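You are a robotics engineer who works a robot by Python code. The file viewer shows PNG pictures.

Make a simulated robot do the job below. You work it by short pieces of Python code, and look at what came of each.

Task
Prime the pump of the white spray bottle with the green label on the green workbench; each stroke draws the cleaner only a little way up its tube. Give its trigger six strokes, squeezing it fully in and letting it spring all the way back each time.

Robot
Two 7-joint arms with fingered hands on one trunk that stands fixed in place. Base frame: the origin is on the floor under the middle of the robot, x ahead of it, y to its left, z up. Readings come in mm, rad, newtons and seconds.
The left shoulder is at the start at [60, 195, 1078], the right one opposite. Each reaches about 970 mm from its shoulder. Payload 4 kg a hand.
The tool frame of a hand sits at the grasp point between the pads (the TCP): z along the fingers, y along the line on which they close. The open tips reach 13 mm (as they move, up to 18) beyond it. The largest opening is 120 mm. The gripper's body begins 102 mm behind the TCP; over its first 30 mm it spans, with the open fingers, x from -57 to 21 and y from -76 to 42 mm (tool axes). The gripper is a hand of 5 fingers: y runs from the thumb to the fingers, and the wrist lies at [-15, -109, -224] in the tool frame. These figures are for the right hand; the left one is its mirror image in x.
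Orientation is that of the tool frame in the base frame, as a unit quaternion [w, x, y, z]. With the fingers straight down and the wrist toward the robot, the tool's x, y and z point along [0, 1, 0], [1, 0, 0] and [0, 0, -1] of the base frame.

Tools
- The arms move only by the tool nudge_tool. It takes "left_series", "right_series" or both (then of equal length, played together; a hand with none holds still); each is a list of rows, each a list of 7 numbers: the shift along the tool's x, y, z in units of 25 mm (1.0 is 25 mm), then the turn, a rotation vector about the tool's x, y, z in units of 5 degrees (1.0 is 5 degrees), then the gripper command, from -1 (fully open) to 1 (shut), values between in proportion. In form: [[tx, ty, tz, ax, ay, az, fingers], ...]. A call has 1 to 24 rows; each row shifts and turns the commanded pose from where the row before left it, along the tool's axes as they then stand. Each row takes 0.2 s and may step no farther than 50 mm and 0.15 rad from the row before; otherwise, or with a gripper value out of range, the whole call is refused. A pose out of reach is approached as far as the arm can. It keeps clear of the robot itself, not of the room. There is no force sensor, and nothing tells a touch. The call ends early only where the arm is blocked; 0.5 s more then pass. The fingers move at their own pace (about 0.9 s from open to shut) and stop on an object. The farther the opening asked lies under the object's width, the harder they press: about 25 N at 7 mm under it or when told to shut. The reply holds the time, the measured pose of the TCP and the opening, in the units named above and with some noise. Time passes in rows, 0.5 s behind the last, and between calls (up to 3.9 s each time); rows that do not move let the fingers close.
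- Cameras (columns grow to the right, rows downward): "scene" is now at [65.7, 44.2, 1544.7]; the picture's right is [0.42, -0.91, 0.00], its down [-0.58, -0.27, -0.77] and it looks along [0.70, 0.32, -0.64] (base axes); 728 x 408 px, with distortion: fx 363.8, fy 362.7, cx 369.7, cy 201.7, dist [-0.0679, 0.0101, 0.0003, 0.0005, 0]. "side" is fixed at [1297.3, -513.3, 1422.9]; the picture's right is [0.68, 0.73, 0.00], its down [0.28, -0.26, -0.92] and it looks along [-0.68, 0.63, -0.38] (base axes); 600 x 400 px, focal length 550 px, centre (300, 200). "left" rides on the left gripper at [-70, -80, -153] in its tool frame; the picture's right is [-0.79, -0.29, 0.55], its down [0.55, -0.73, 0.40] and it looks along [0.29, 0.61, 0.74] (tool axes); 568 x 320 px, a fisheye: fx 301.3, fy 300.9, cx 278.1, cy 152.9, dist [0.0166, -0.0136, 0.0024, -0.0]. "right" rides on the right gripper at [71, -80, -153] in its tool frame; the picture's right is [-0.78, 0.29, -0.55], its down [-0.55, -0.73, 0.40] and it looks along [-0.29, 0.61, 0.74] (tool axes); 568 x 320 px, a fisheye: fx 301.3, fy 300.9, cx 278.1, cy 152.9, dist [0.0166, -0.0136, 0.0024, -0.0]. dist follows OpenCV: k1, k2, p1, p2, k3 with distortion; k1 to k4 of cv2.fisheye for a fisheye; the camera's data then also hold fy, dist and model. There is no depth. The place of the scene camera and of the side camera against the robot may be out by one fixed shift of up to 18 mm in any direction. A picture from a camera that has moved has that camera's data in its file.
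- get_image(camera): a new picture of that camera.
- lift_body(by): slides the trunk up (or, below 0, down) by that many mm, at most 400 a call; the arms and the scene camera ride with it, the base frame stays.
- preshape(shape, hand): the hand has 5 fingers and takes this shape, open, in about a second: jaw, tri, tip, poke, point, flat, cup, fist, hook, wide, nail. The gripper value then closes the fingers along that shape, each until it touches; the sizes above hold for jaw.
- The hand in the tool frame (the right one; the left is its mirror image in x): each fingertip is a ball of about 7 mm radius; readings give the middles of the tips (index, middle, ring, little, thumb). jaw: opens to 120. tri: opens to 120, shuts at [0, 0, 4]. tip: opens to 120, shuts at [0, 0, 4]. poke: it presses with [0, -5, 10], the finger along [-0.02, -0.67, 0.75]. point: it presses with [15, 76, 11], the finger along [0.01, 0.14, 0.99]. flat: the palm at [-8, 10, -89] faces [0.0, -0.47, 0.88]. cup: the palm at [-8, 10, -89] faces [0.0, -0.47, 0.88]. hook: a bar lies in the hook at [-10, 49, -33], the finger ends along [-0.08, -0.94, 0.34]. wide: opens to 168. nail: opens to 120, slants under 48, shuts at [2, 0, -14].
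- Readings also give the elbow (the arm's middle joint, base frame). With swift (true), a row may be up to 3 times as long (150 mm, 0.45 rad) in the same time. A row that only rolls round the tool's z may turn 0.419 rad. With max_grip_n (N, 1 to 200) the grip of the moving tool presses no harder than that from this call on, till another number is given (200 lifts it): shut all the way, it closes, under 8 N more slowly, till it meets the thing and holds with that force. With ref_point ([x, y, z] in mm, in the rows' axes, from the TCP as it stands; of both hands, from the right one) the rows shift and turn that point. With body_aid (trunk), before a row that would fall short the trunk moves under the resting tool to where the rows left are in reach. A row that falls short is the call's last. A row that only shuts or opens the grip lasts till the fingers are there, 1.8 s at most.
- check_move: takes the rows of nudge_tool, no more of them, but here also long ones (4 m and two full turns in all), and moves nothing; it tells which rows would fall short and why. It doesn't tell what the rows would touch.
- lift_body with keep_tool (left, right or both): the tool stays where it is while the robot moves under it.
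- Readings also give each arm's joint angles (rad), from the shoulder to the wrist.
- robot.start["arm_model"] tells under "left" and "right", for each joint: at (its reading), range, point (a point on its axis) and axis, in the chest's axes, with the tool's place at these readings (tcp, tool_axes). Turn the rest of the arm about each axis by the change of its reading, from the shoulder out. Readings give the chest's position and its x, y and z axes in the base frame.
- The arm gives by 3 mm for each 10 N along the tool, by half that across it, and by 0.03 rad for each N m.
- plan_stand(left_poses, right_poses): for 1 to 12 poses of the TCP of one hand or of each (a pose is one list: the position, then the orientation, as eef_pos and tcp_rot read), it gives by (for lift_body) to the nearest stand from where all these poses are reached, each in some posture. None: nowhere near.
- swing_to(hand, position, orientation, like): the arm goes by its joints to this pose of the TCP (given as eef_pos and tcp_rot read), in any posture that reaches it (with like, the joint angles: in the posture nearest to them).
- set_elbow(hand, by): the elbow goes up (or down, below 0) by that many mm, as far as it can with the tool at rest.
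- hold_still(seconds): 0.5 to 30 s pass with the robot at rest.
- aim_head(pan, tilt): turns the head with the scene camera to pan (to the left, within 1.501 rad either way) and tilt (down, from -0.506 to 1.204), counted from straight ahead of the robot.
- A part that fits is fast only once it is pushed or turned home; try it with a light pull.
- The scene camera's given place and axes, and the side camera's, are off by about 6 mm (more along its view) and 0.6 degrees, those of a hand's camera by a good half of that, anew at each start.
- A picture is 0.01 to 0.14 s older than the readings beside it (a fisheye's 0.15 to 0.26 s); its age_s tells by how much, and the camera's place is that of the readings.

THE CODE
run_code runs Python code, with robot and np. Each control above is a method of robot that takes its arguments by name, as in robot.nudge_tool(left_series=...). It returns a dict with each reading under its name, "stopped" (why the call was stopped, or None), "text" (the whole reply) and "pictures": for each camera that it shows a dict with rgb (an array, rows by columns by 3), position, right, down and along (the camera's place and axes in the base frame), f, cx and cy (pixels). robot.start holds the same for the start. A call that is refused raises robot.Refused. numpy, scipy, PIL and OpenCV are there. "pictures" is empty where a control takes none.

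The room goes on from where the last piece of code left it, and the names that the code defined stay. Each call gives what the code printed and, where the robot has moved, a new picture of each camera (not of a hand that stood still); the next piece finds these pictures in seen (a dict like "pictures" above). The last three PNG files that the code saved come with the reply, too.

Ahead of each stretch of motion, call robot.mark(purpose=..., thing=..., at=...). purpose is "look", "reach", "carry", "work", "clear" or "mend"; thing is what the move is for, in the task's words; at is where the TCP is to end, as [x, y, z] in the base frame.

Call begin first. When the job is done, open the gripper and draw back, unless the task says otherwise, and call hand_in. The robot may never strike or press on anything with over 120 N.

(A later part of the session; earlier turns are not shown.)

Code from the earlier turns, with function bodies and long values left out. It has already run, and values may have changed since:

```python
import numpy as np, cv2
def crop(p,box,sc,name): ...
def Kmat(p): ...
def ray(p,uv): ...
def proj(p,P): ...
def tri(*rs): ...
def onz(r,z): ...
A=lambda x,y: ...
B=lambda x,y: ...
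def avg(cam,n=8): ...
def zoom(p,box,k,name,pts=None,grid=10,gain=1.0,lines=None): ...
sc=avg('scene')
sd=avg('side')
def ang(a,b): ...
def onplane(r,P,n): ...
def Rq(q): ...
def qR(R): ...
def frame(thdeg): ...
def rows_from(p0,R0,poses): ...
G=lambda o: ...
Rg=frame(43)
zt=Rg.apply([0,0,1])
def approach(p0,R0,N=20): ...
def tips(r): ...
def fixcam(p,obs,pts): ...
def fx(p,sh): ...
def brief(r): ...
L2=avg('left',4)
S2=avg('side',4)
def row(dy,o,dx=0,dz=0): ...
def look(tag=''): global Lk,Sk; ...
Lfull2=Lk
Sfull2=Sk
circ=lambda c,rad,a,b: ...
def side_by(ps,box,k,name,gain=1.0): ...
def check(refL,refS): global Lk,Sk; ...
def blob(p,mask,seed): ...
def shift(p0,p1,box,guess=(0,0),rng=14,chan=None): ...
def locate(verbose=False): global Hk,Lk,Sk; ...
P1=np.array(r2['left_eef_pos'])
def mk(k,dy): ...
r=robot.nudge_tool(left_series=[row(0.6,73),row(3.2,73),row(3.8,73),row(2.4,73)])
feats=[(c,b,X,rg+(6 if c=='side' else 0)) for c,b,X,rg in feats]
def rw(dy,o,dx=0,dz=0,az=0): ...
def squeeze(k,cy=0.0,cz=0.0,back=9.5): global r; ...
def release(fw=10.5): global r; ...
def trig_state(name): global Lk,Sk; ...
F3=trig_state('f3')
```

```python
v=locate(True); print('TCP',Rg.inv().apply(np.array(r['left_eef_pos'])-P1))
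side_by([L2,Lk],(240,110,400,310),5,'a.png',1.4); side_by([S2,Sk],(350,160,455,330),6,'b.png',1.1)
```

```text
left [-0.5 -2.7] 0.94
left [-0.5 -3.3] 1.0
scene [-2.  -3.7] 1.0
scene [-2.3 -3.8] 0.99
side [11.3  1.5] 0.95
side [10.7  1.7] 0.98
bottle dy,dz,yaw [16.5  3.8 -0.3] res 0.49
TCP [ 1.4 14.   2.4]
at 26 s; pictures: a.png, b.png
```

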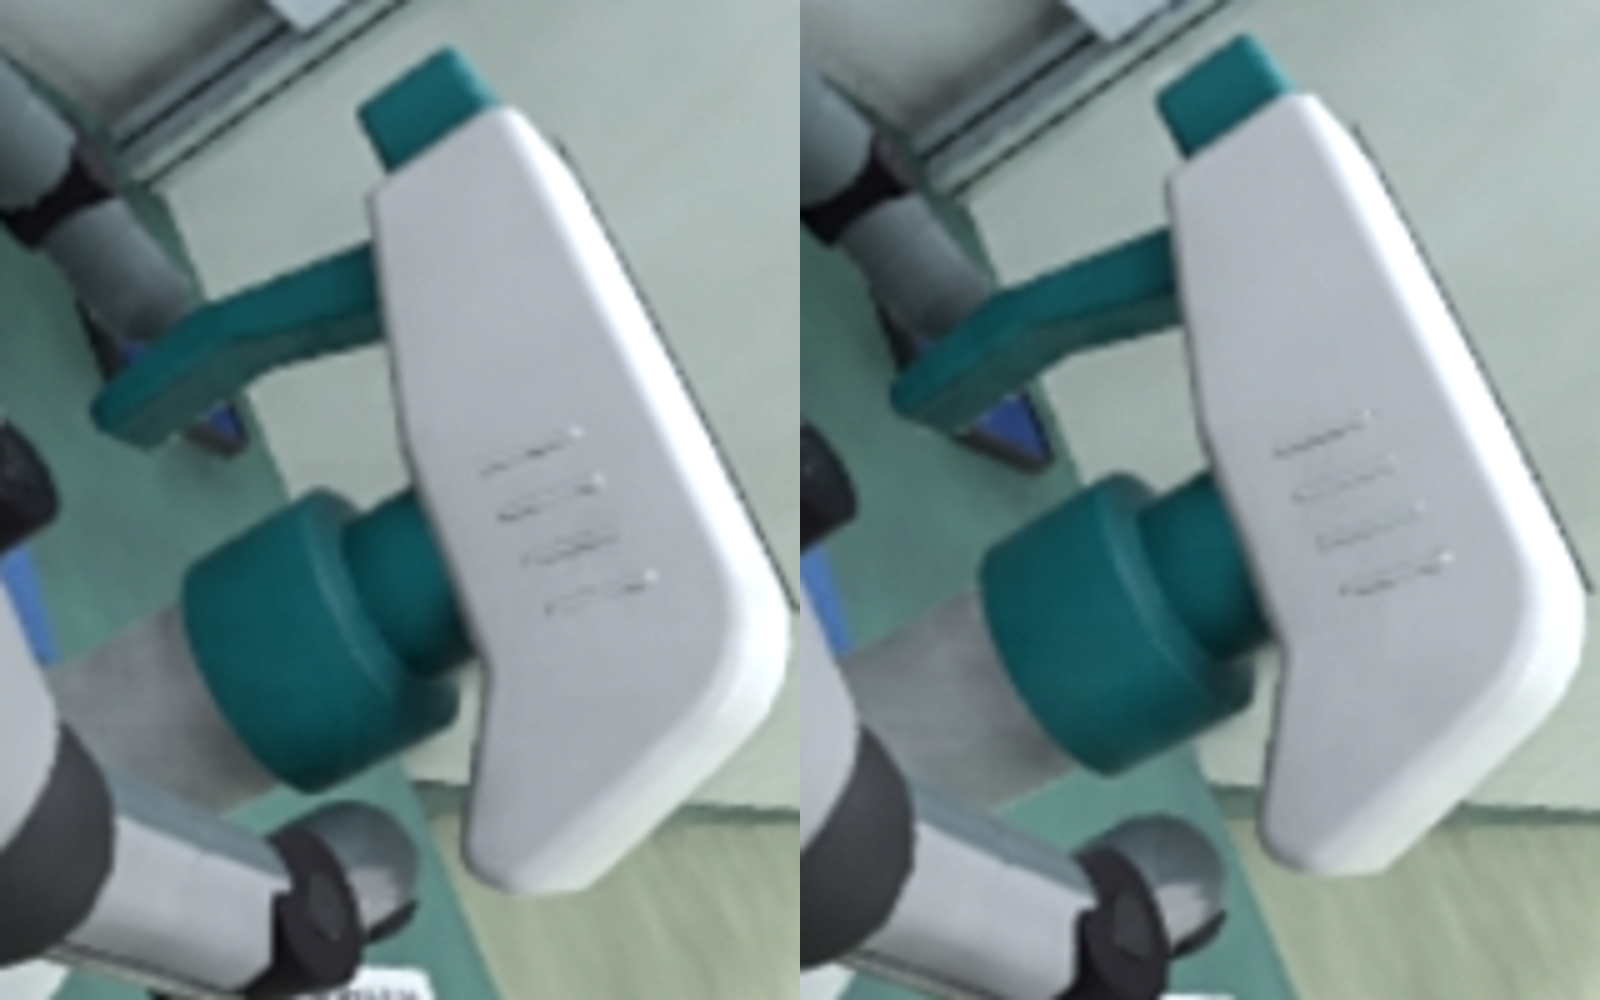

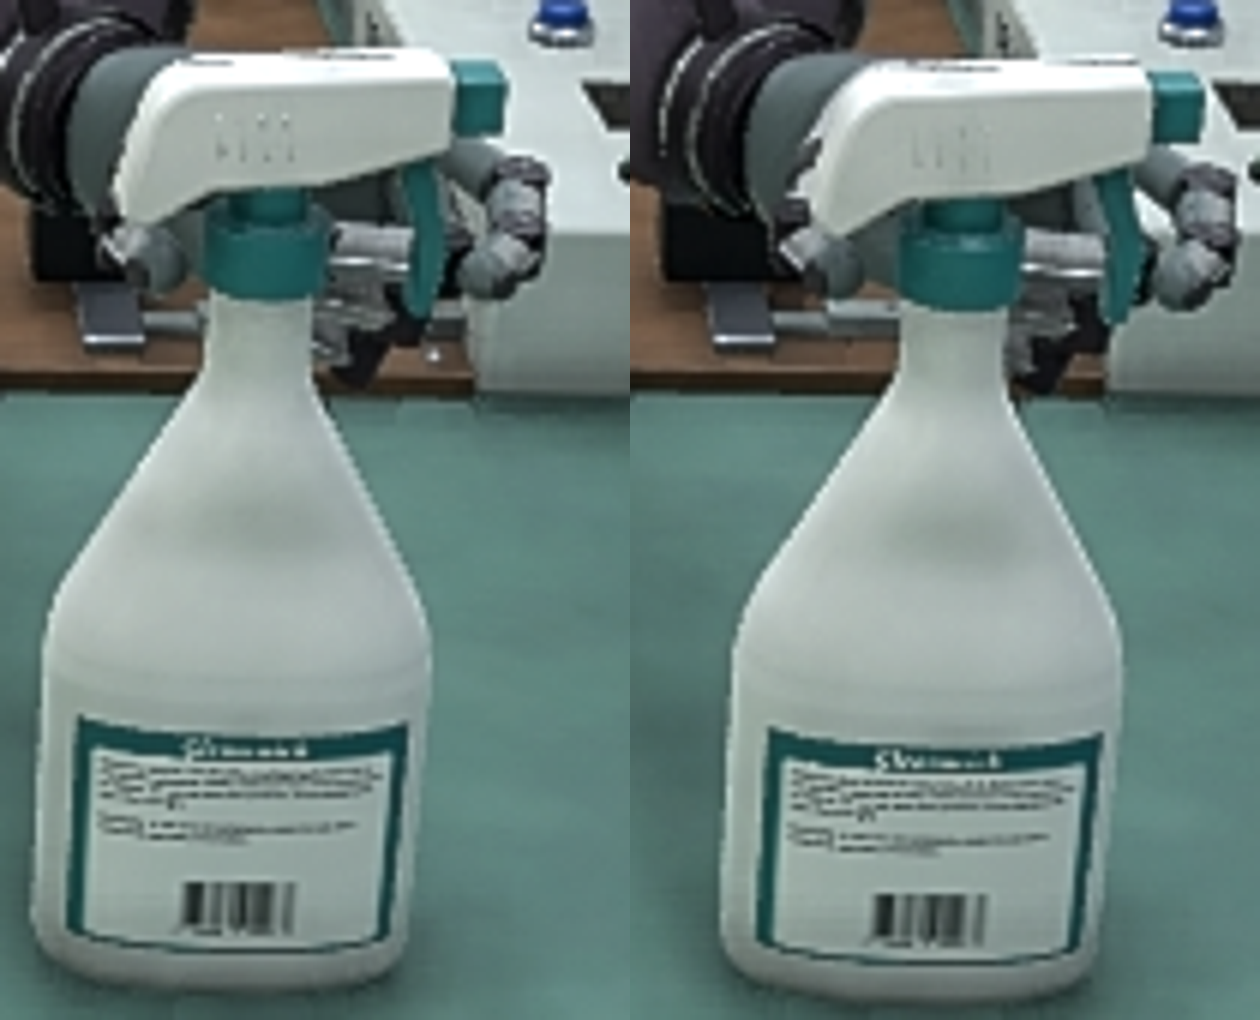

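```python
def squeeze(k,cz=0.0,back=11.0):
    global r
    y0=Rg.inv().apply(np.array(r['left_eef_pos'])-P1)[1]
    mk(k,y0-back)
    r=robot.nudge_tool(left_series=[rw(-0.25*back,29,0,cz,az=-0.4),rw(-0.42*back,29,az=-0.4),rw(-0.33*back,29,az=-0.4),rw(0,29),rw(0,29)],max_grip_n=19); brief(r)
squeeze(4,1.0)
F4=trig_state('f4')
side_by([Lfull2,F4[0]],(240,110,400,310),5,'a.png',1.4); side_by([Sfull2,F4[1]],(350,160,455,330),6,'b.png',1.1)
```

```text
t 28.0 pos [831.7, 152.5, 1068.9] rot [0.645, 0.275, 0.652, -0.288] open 41.7 idx [-0.1, 27.2, 4.0] th [-0.5, -29.6, 4.0] None
at 28 s; pictures: scene, left, side, a.png, b.png
```

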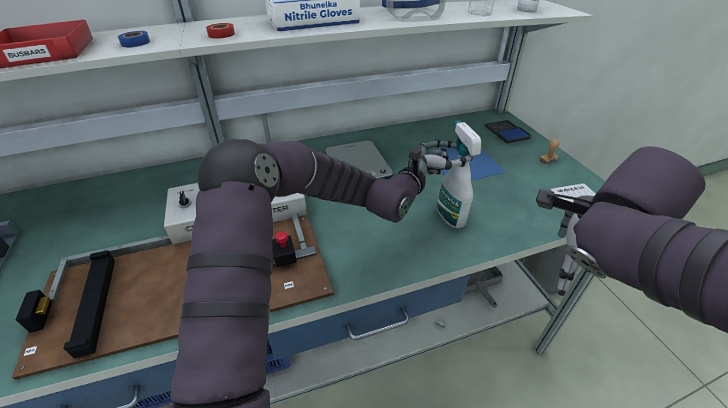

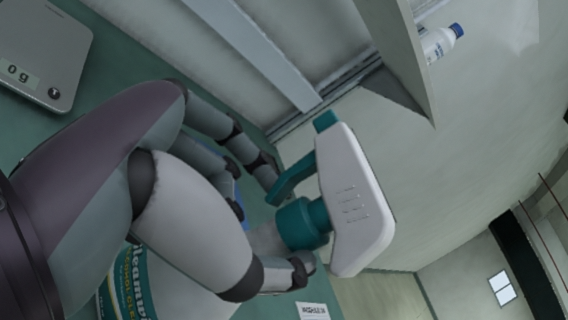

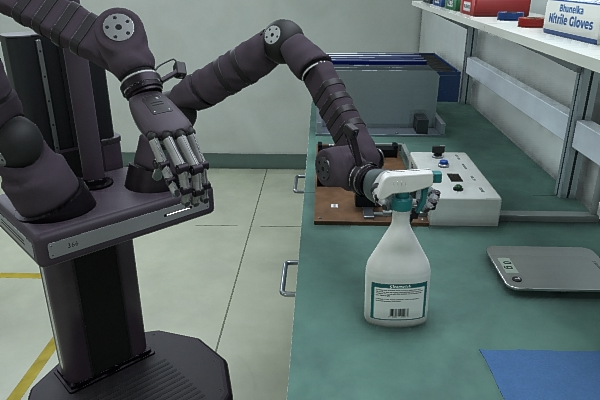

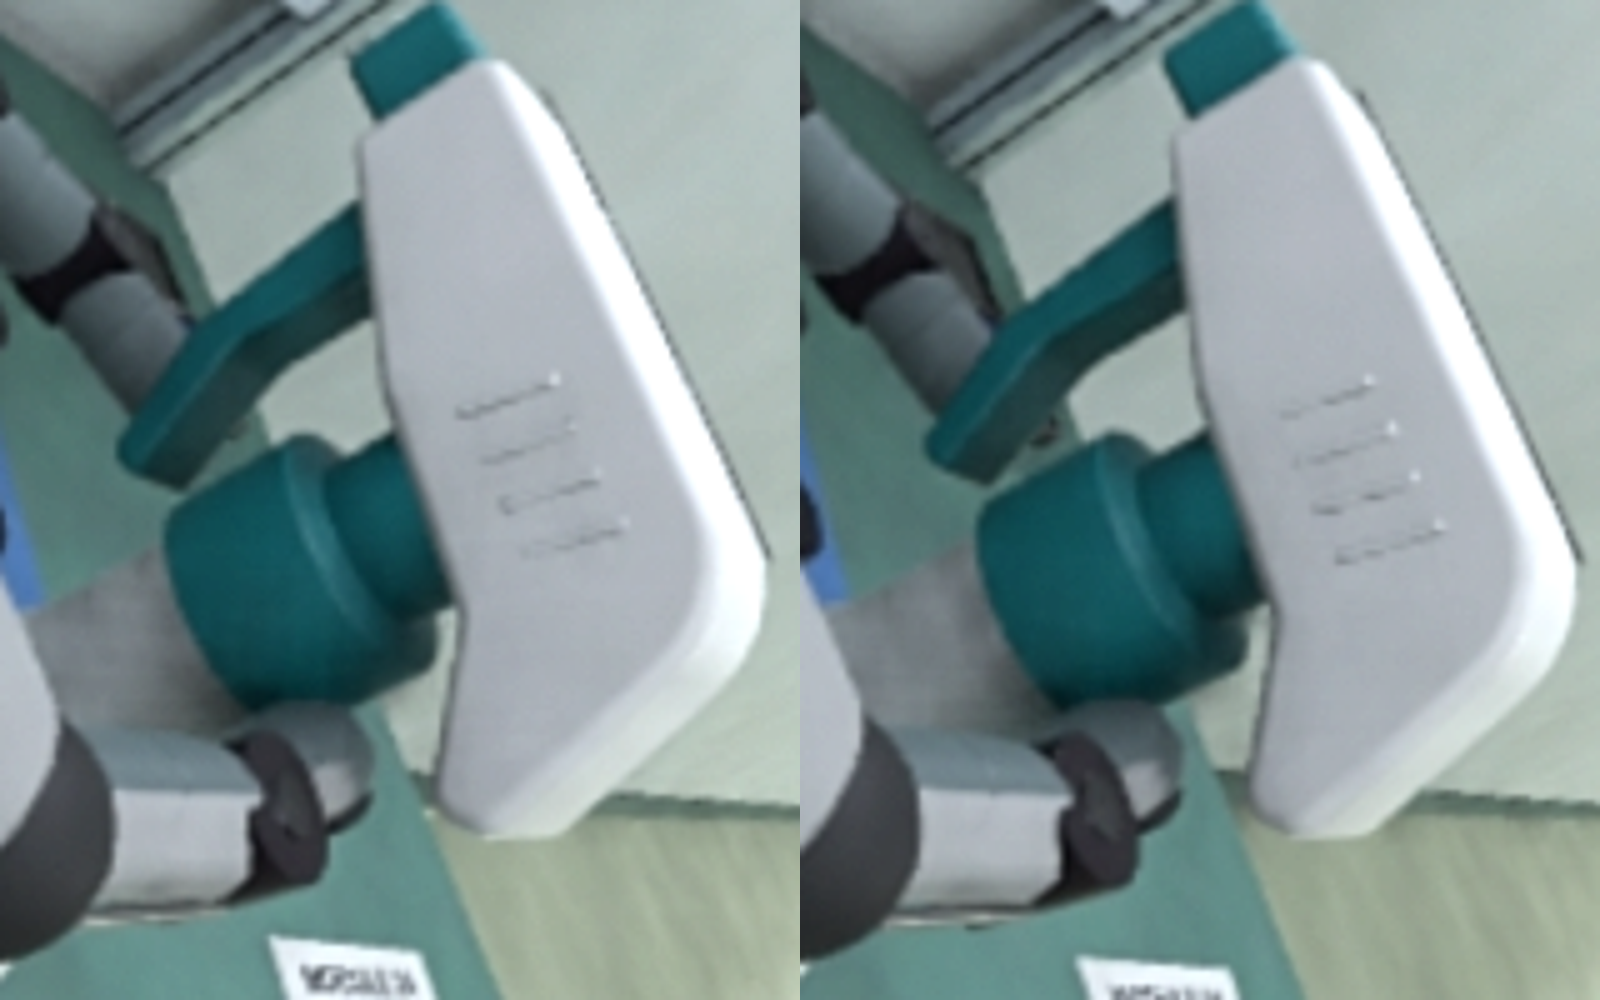

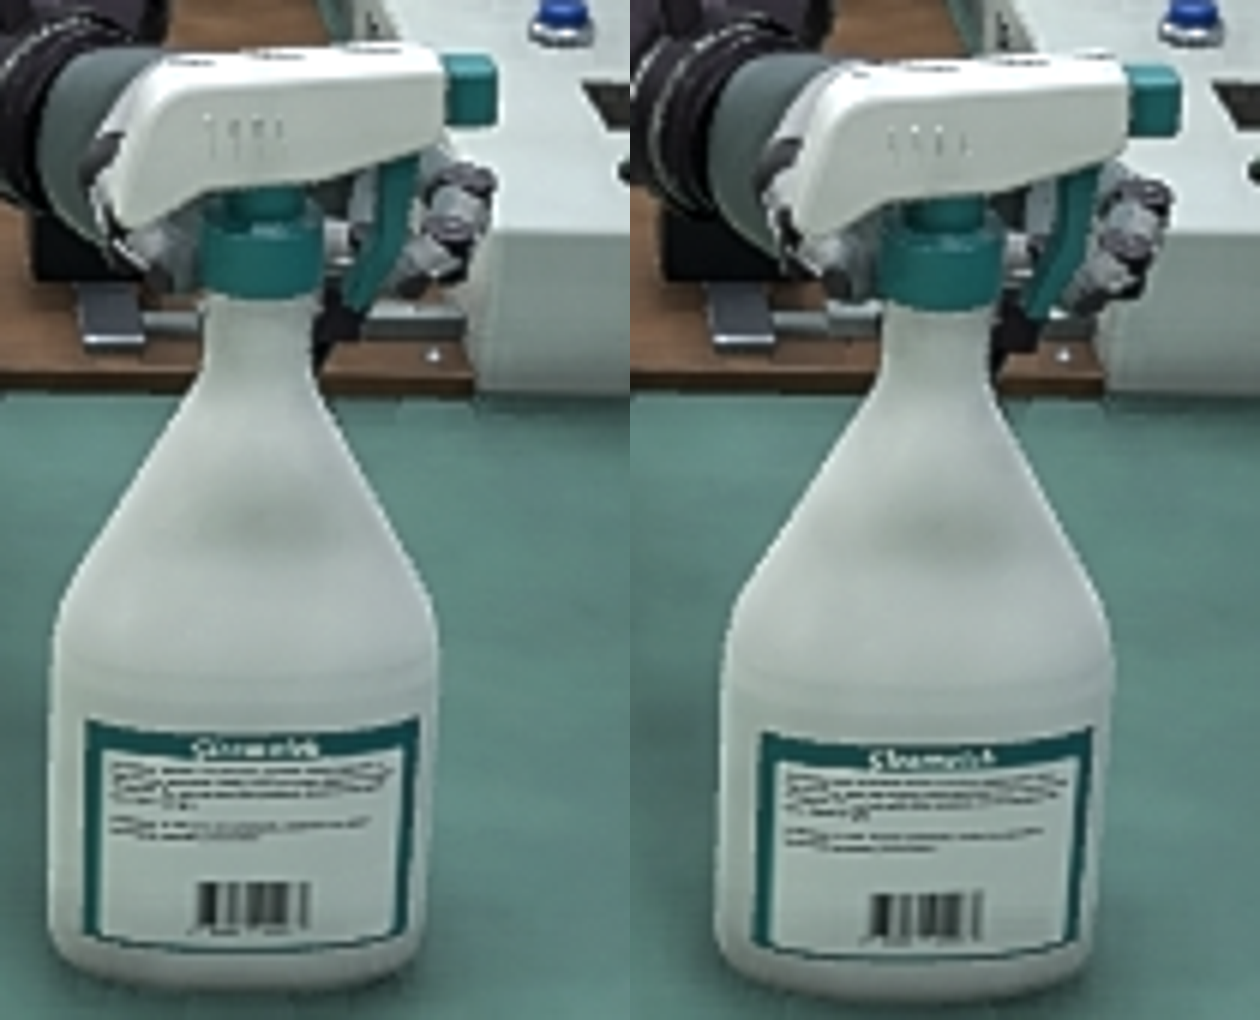

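```python
release(11)
v=locate(); tc=Rg.inv().apply(np.array(r['left_eef_pos'])-P1); print('TCP',tc); R4=(Lk,Sk)
ok = v[0]-tc[1]<4 and abs(v[1]-tc[2])<3 and abs(v[2])<4 and r['left_opening']>70
print(ok)
if ok:
    squeeze(5,0.0); F5=trig_state('f5')
    side_by([R4[0],F5[0]],(240,110,400,310),5,'a.png',1.4); side_by([R4[1],F5[1]],(350,160,455,330),6,'b.png',1.1)
```

```text
t 31.0 pos [839.8, 158.9, 1070.2] rot [0.649, 0.281, 0.648, -0.282] open 75.2 idx [-0.3, 43.4, 4.7] th [0.0, -44.7, 4.0] None
bottle dy,dz,yaw [15.1  4.1  0.1] res 0.48
TCP [ 0.7 13.4  4.7]
True
t 33.1 pos [832.0, 153.4, 1069.1] rot [0.646, 0.274, 0.651, -0.29] open 41.8 idx [-0.6, 27.0, 3.3] th [0.2, -30.8, 3.9] None
at 33 s; pictures: scene, side, a.png, b.png
```

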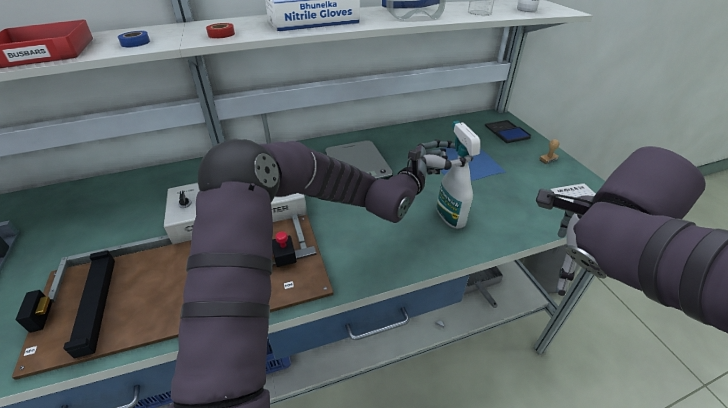

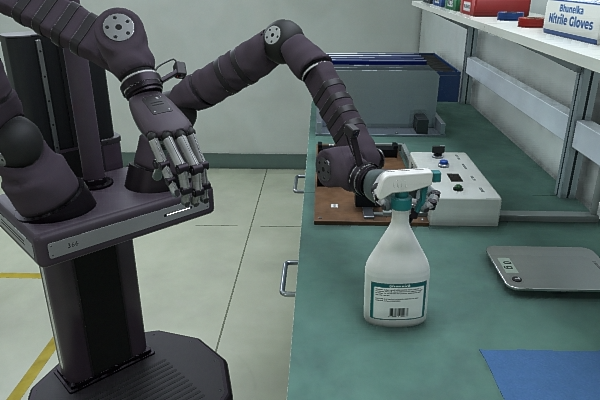

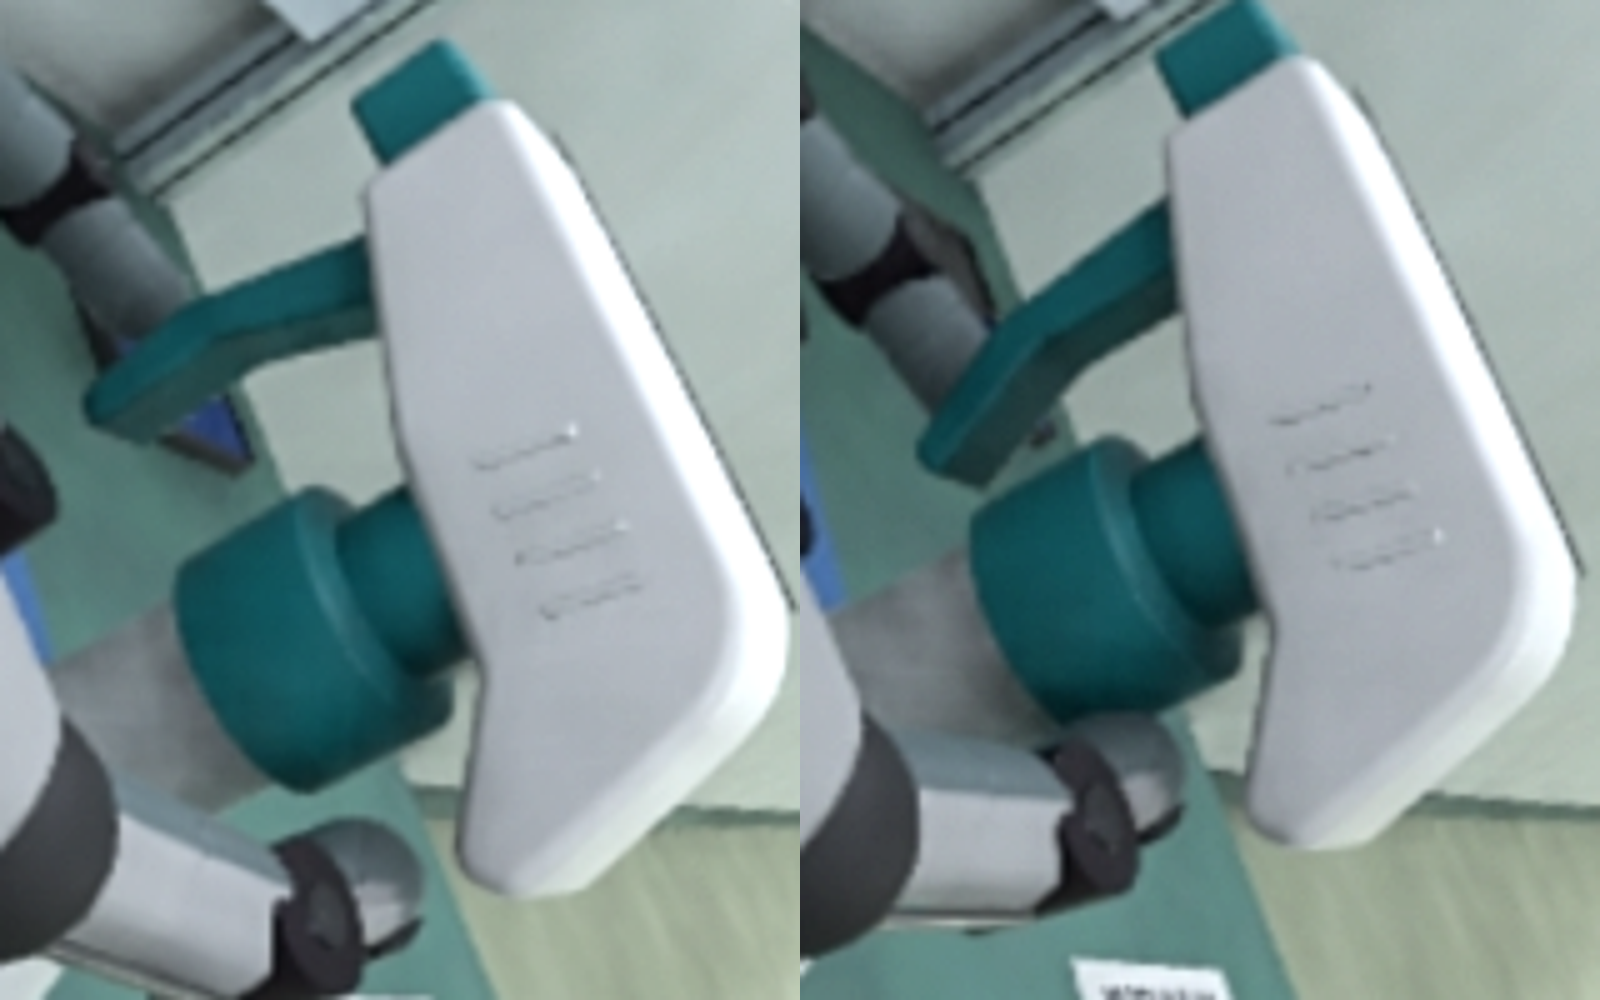

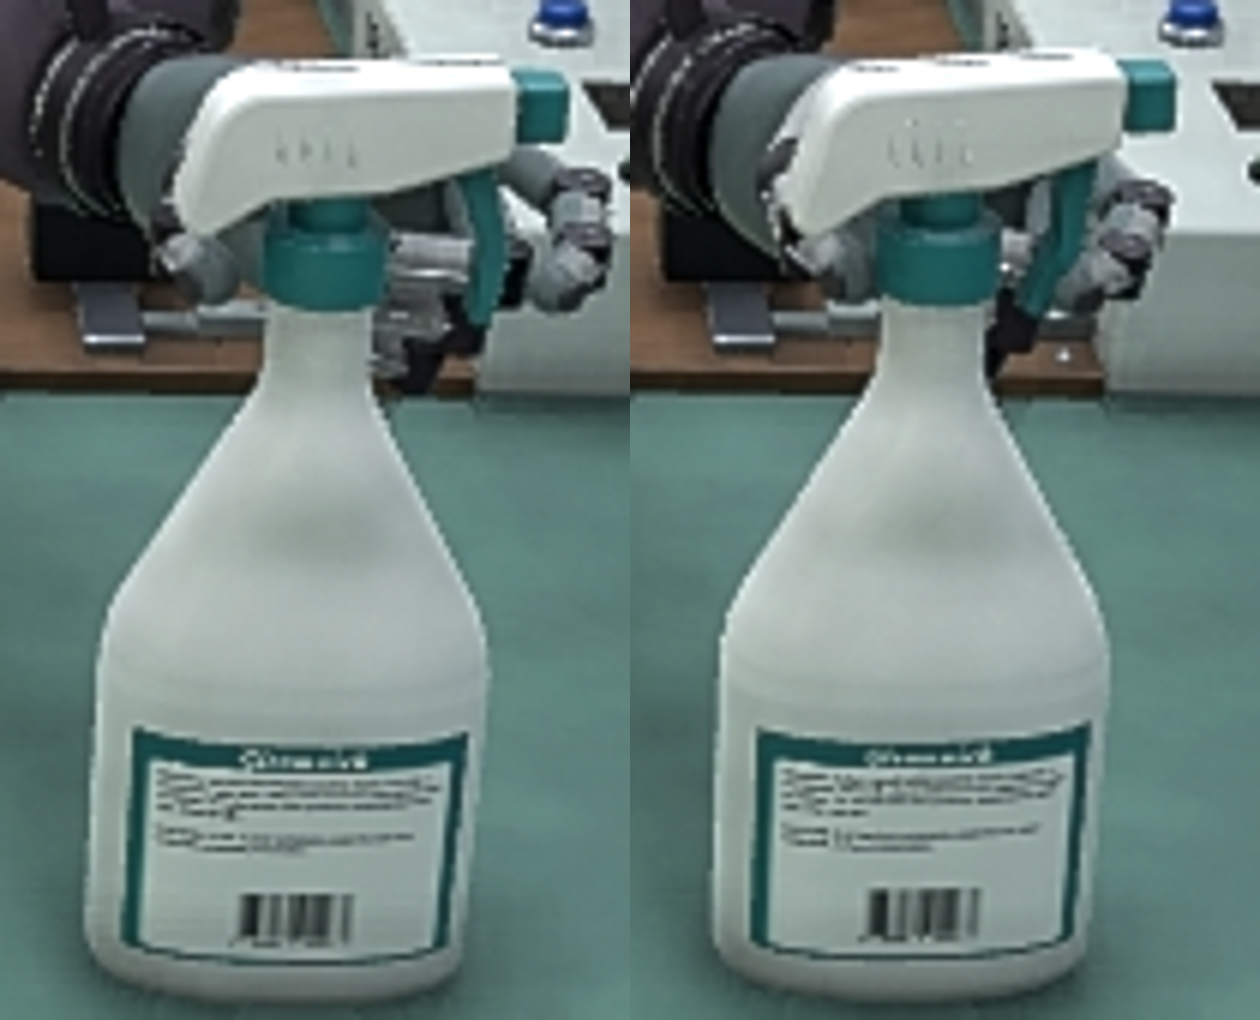

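```python
release(11)
v=locate(); tc=Rg.inv().apply(np.array(r['left_eef_pos'])-P1); print('TCP',tc); R5=(Lk,Sk)
ok = v[0]-tc[1]<4 and abs(v[1]-tc[2])<3 and abs(v[2])<4 and r['left_opening']>70
print(ok)
if ok:
    squeeze(6,0.0); F6=trig_state('f6')
    side_by([R5[0],F6[0]],(240,110,400,310),5,'a.png',1.4); side_by([R5[1],F6[1]],(350,160,455,330),6,'b.png',1.1)
```

```text
t 36.1 pos [839.8, 160.6, 1070.1] rot [0.649, 0.28, 0.648, -0.283] open 73.3 idx [0.2, 43.2, 5.6] th [0.1, -44.1, 4.2] None
bottle dy,dz,yaw [13.6  3.9 -0.7] res 0.96
TCP [ 0.8 14.6  3.5]
True
t 38.3 pos [833.1, 154.0, 1068.0] rot [0.644, 0.274, 0.653, -0.289] open 42.4 idx [0.5, 25.9, 4.0] th [-1.7, -30.3, 4.5] None
at 38 s; pictures: scene, side, a.png, b.png
```

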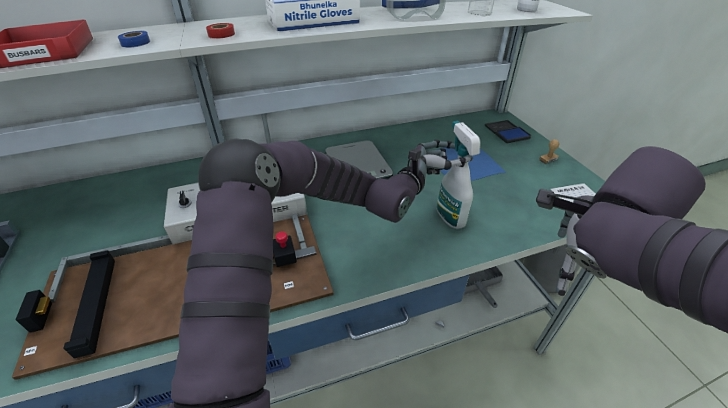

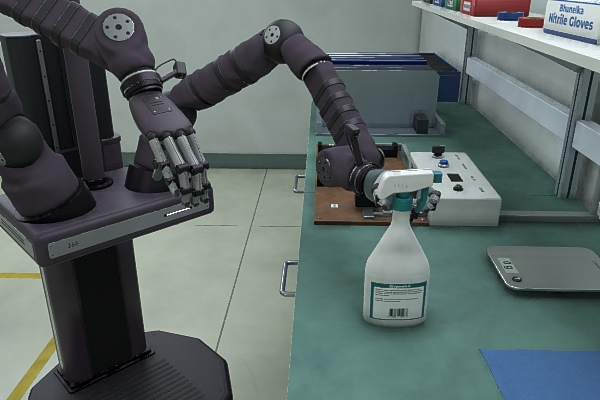

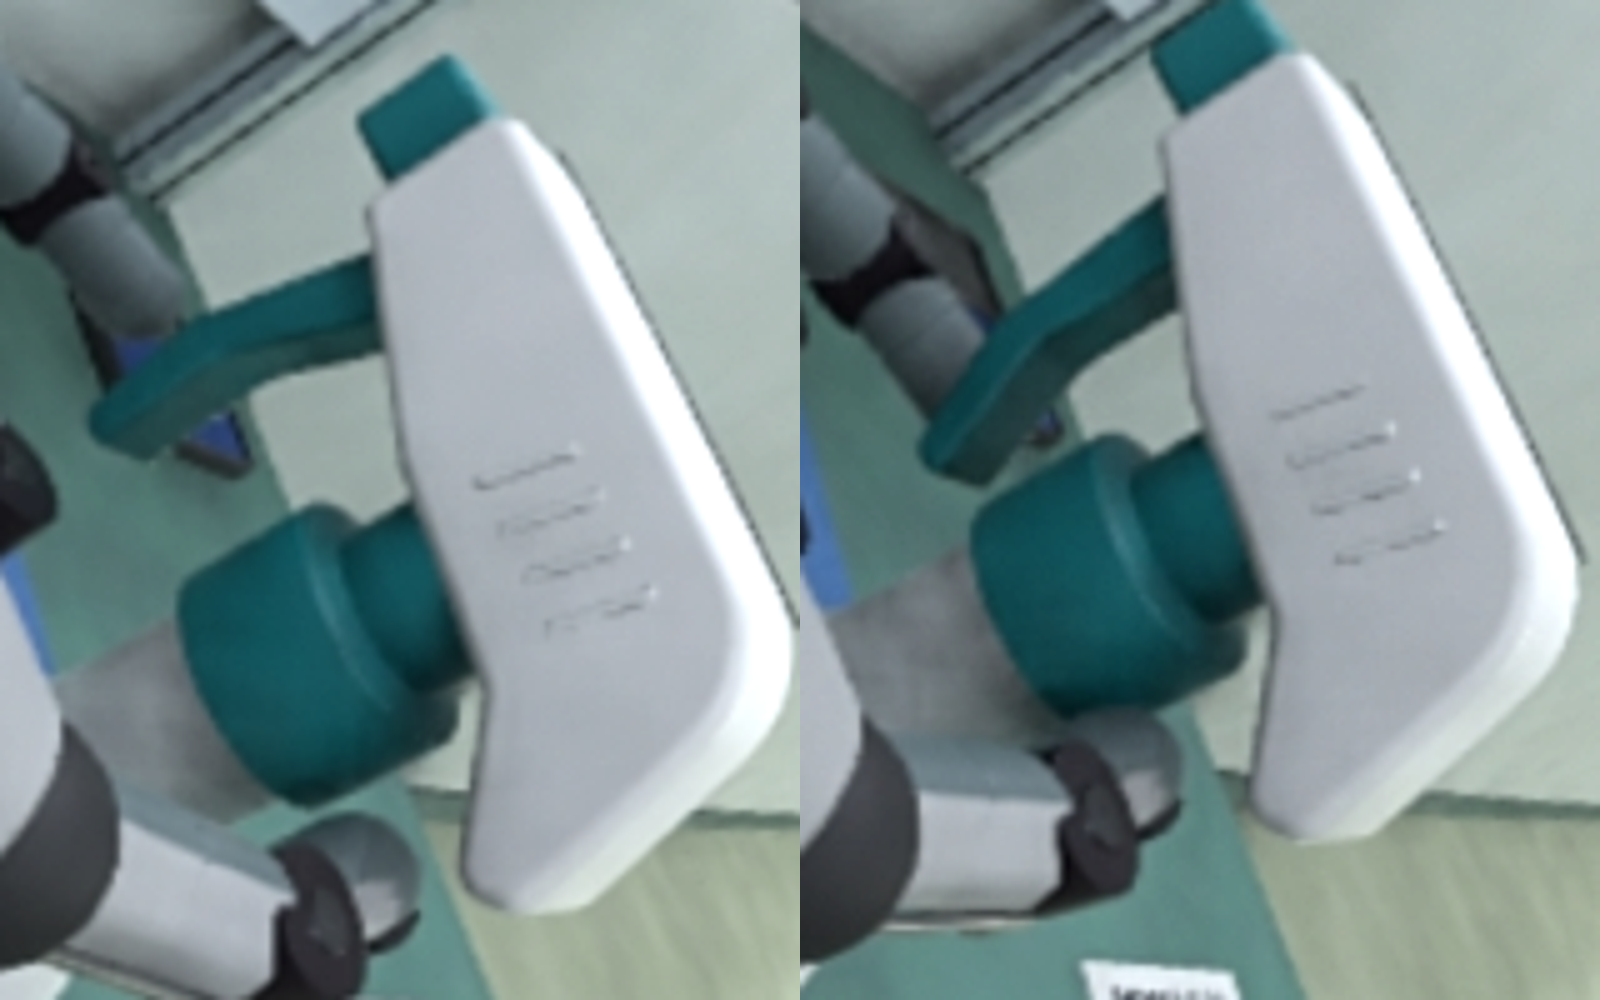

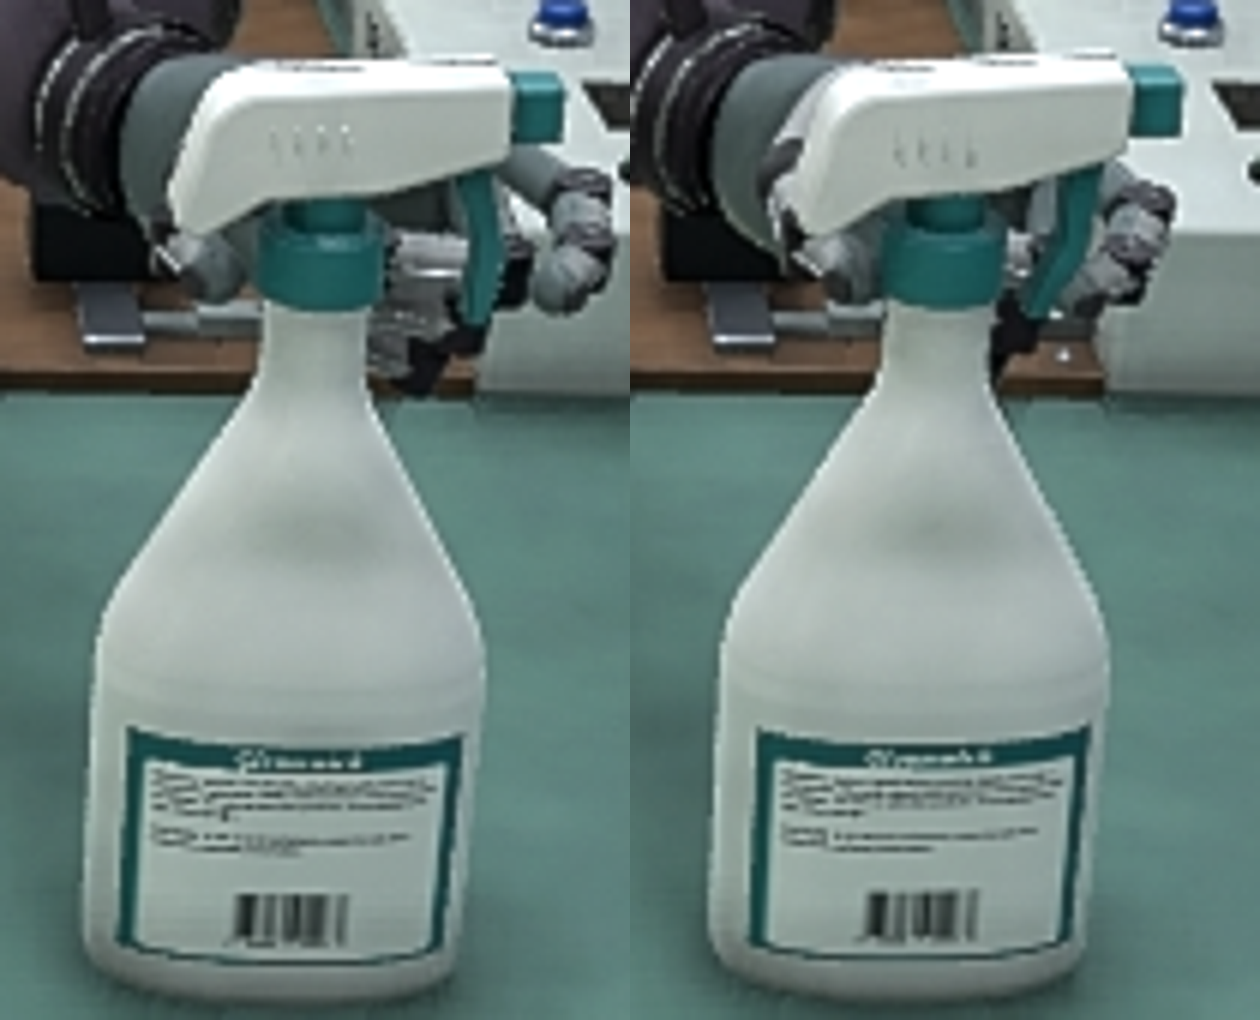

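```python
release(10)
if r['left_opening']>70 and r['stopped'] is None:
    end=np.array(r['left_eef_pos'])-140*zt
    robot.mark(purpose="clear",thing="white spray bottle",at=[float(x) for x in end])
    dz=[-3,-9,-17,-24,-28,-26,-19,-10,-4]; op=[80,86,86,86,96,108,120,120,120]
    r=robot.nudge_tool(left_series=[rw(0,o,0,z) for z,o in zip(dz,op)],max_grip_n=200); brief(r)
Sk=avg('side',3); Hk=avg('scene',3)
side_by([sd,Sk],(345,160,455,335),6,'a.png',1.1); side_by([sc,Hk],(420,110,510,245),7,'b.png',1.3)
```

```text
t 40.4 pos [838.6, 160.1, 1071.0] rot [0.649, 0.279, 0.649, -0.283] open 74.8 idx [0.3, 43.7, 4.5] th [0.1, -44.8, 4.3] None
t 42.6 pos [743.2, 260.1, 1070.2] rot [0.649, 0.279, 0.649, -0.283] open 112.6 idx [0.2, 66.8, 5.2] th [-1.1, -67.0, 1.1] None
at 44 s; pictures: scene, left, side, a.png, b.png
```

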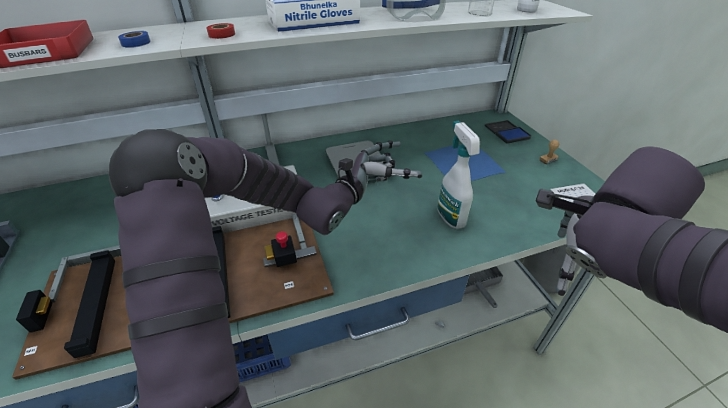

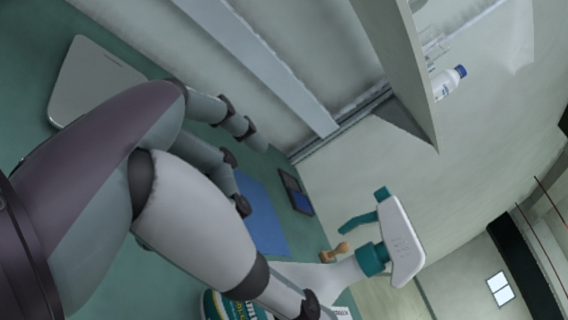

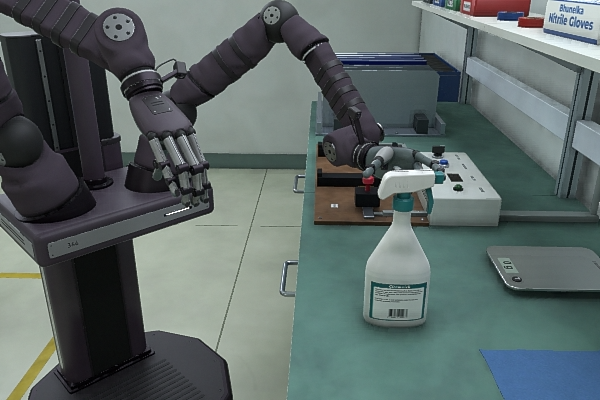

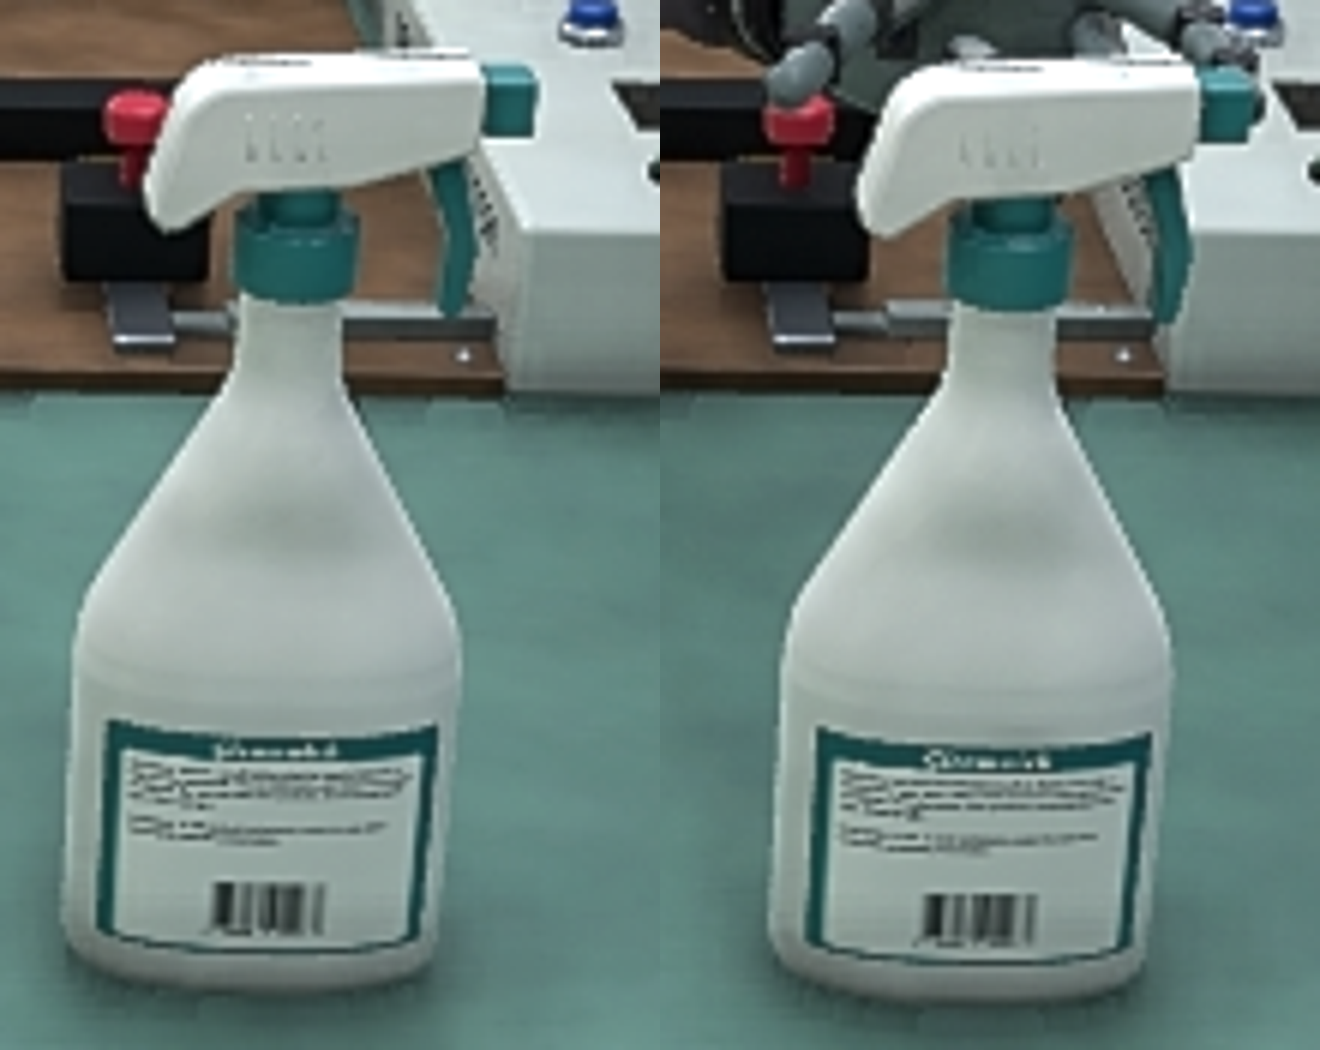

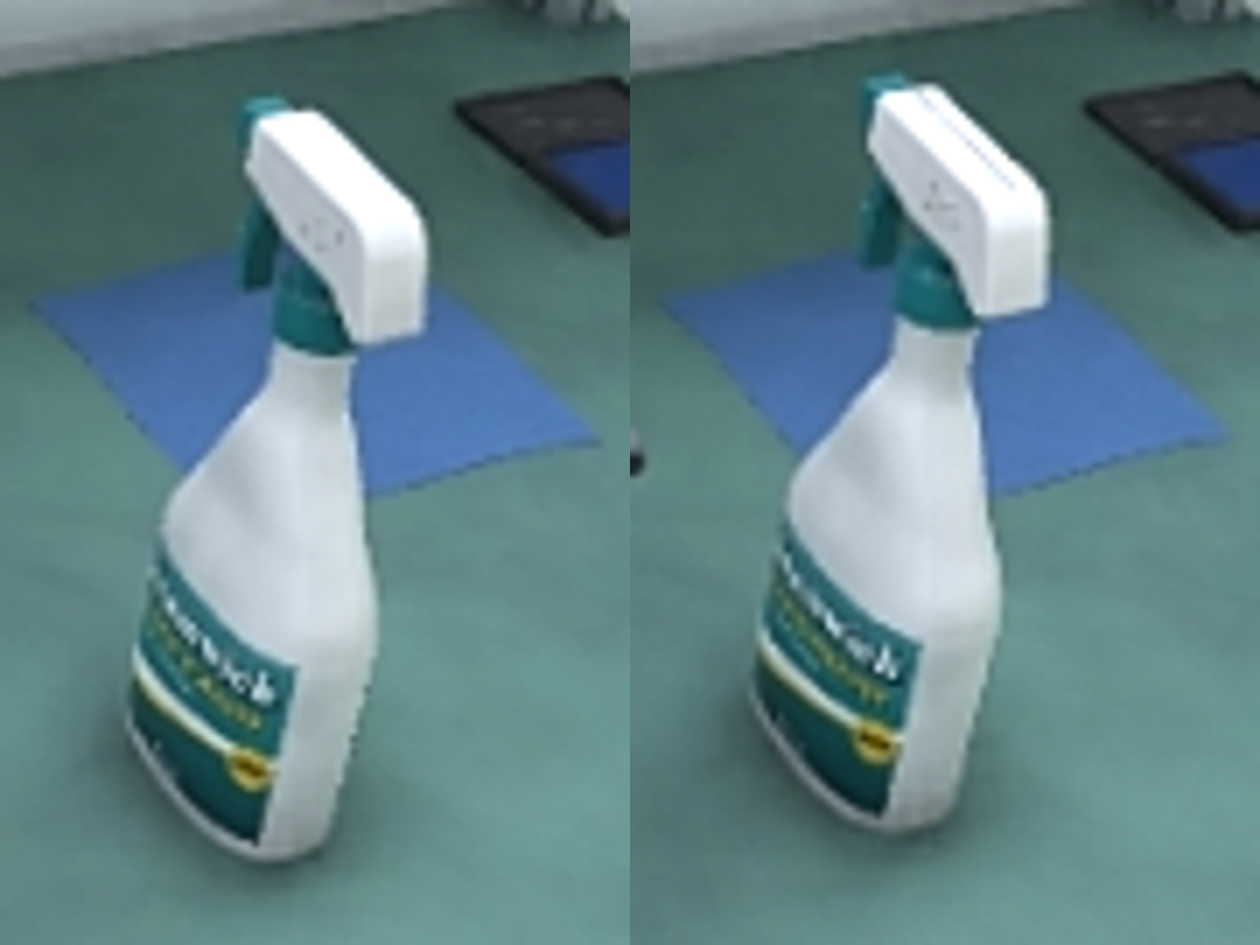

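Request:
hand_in()

```text
Handed in.
```

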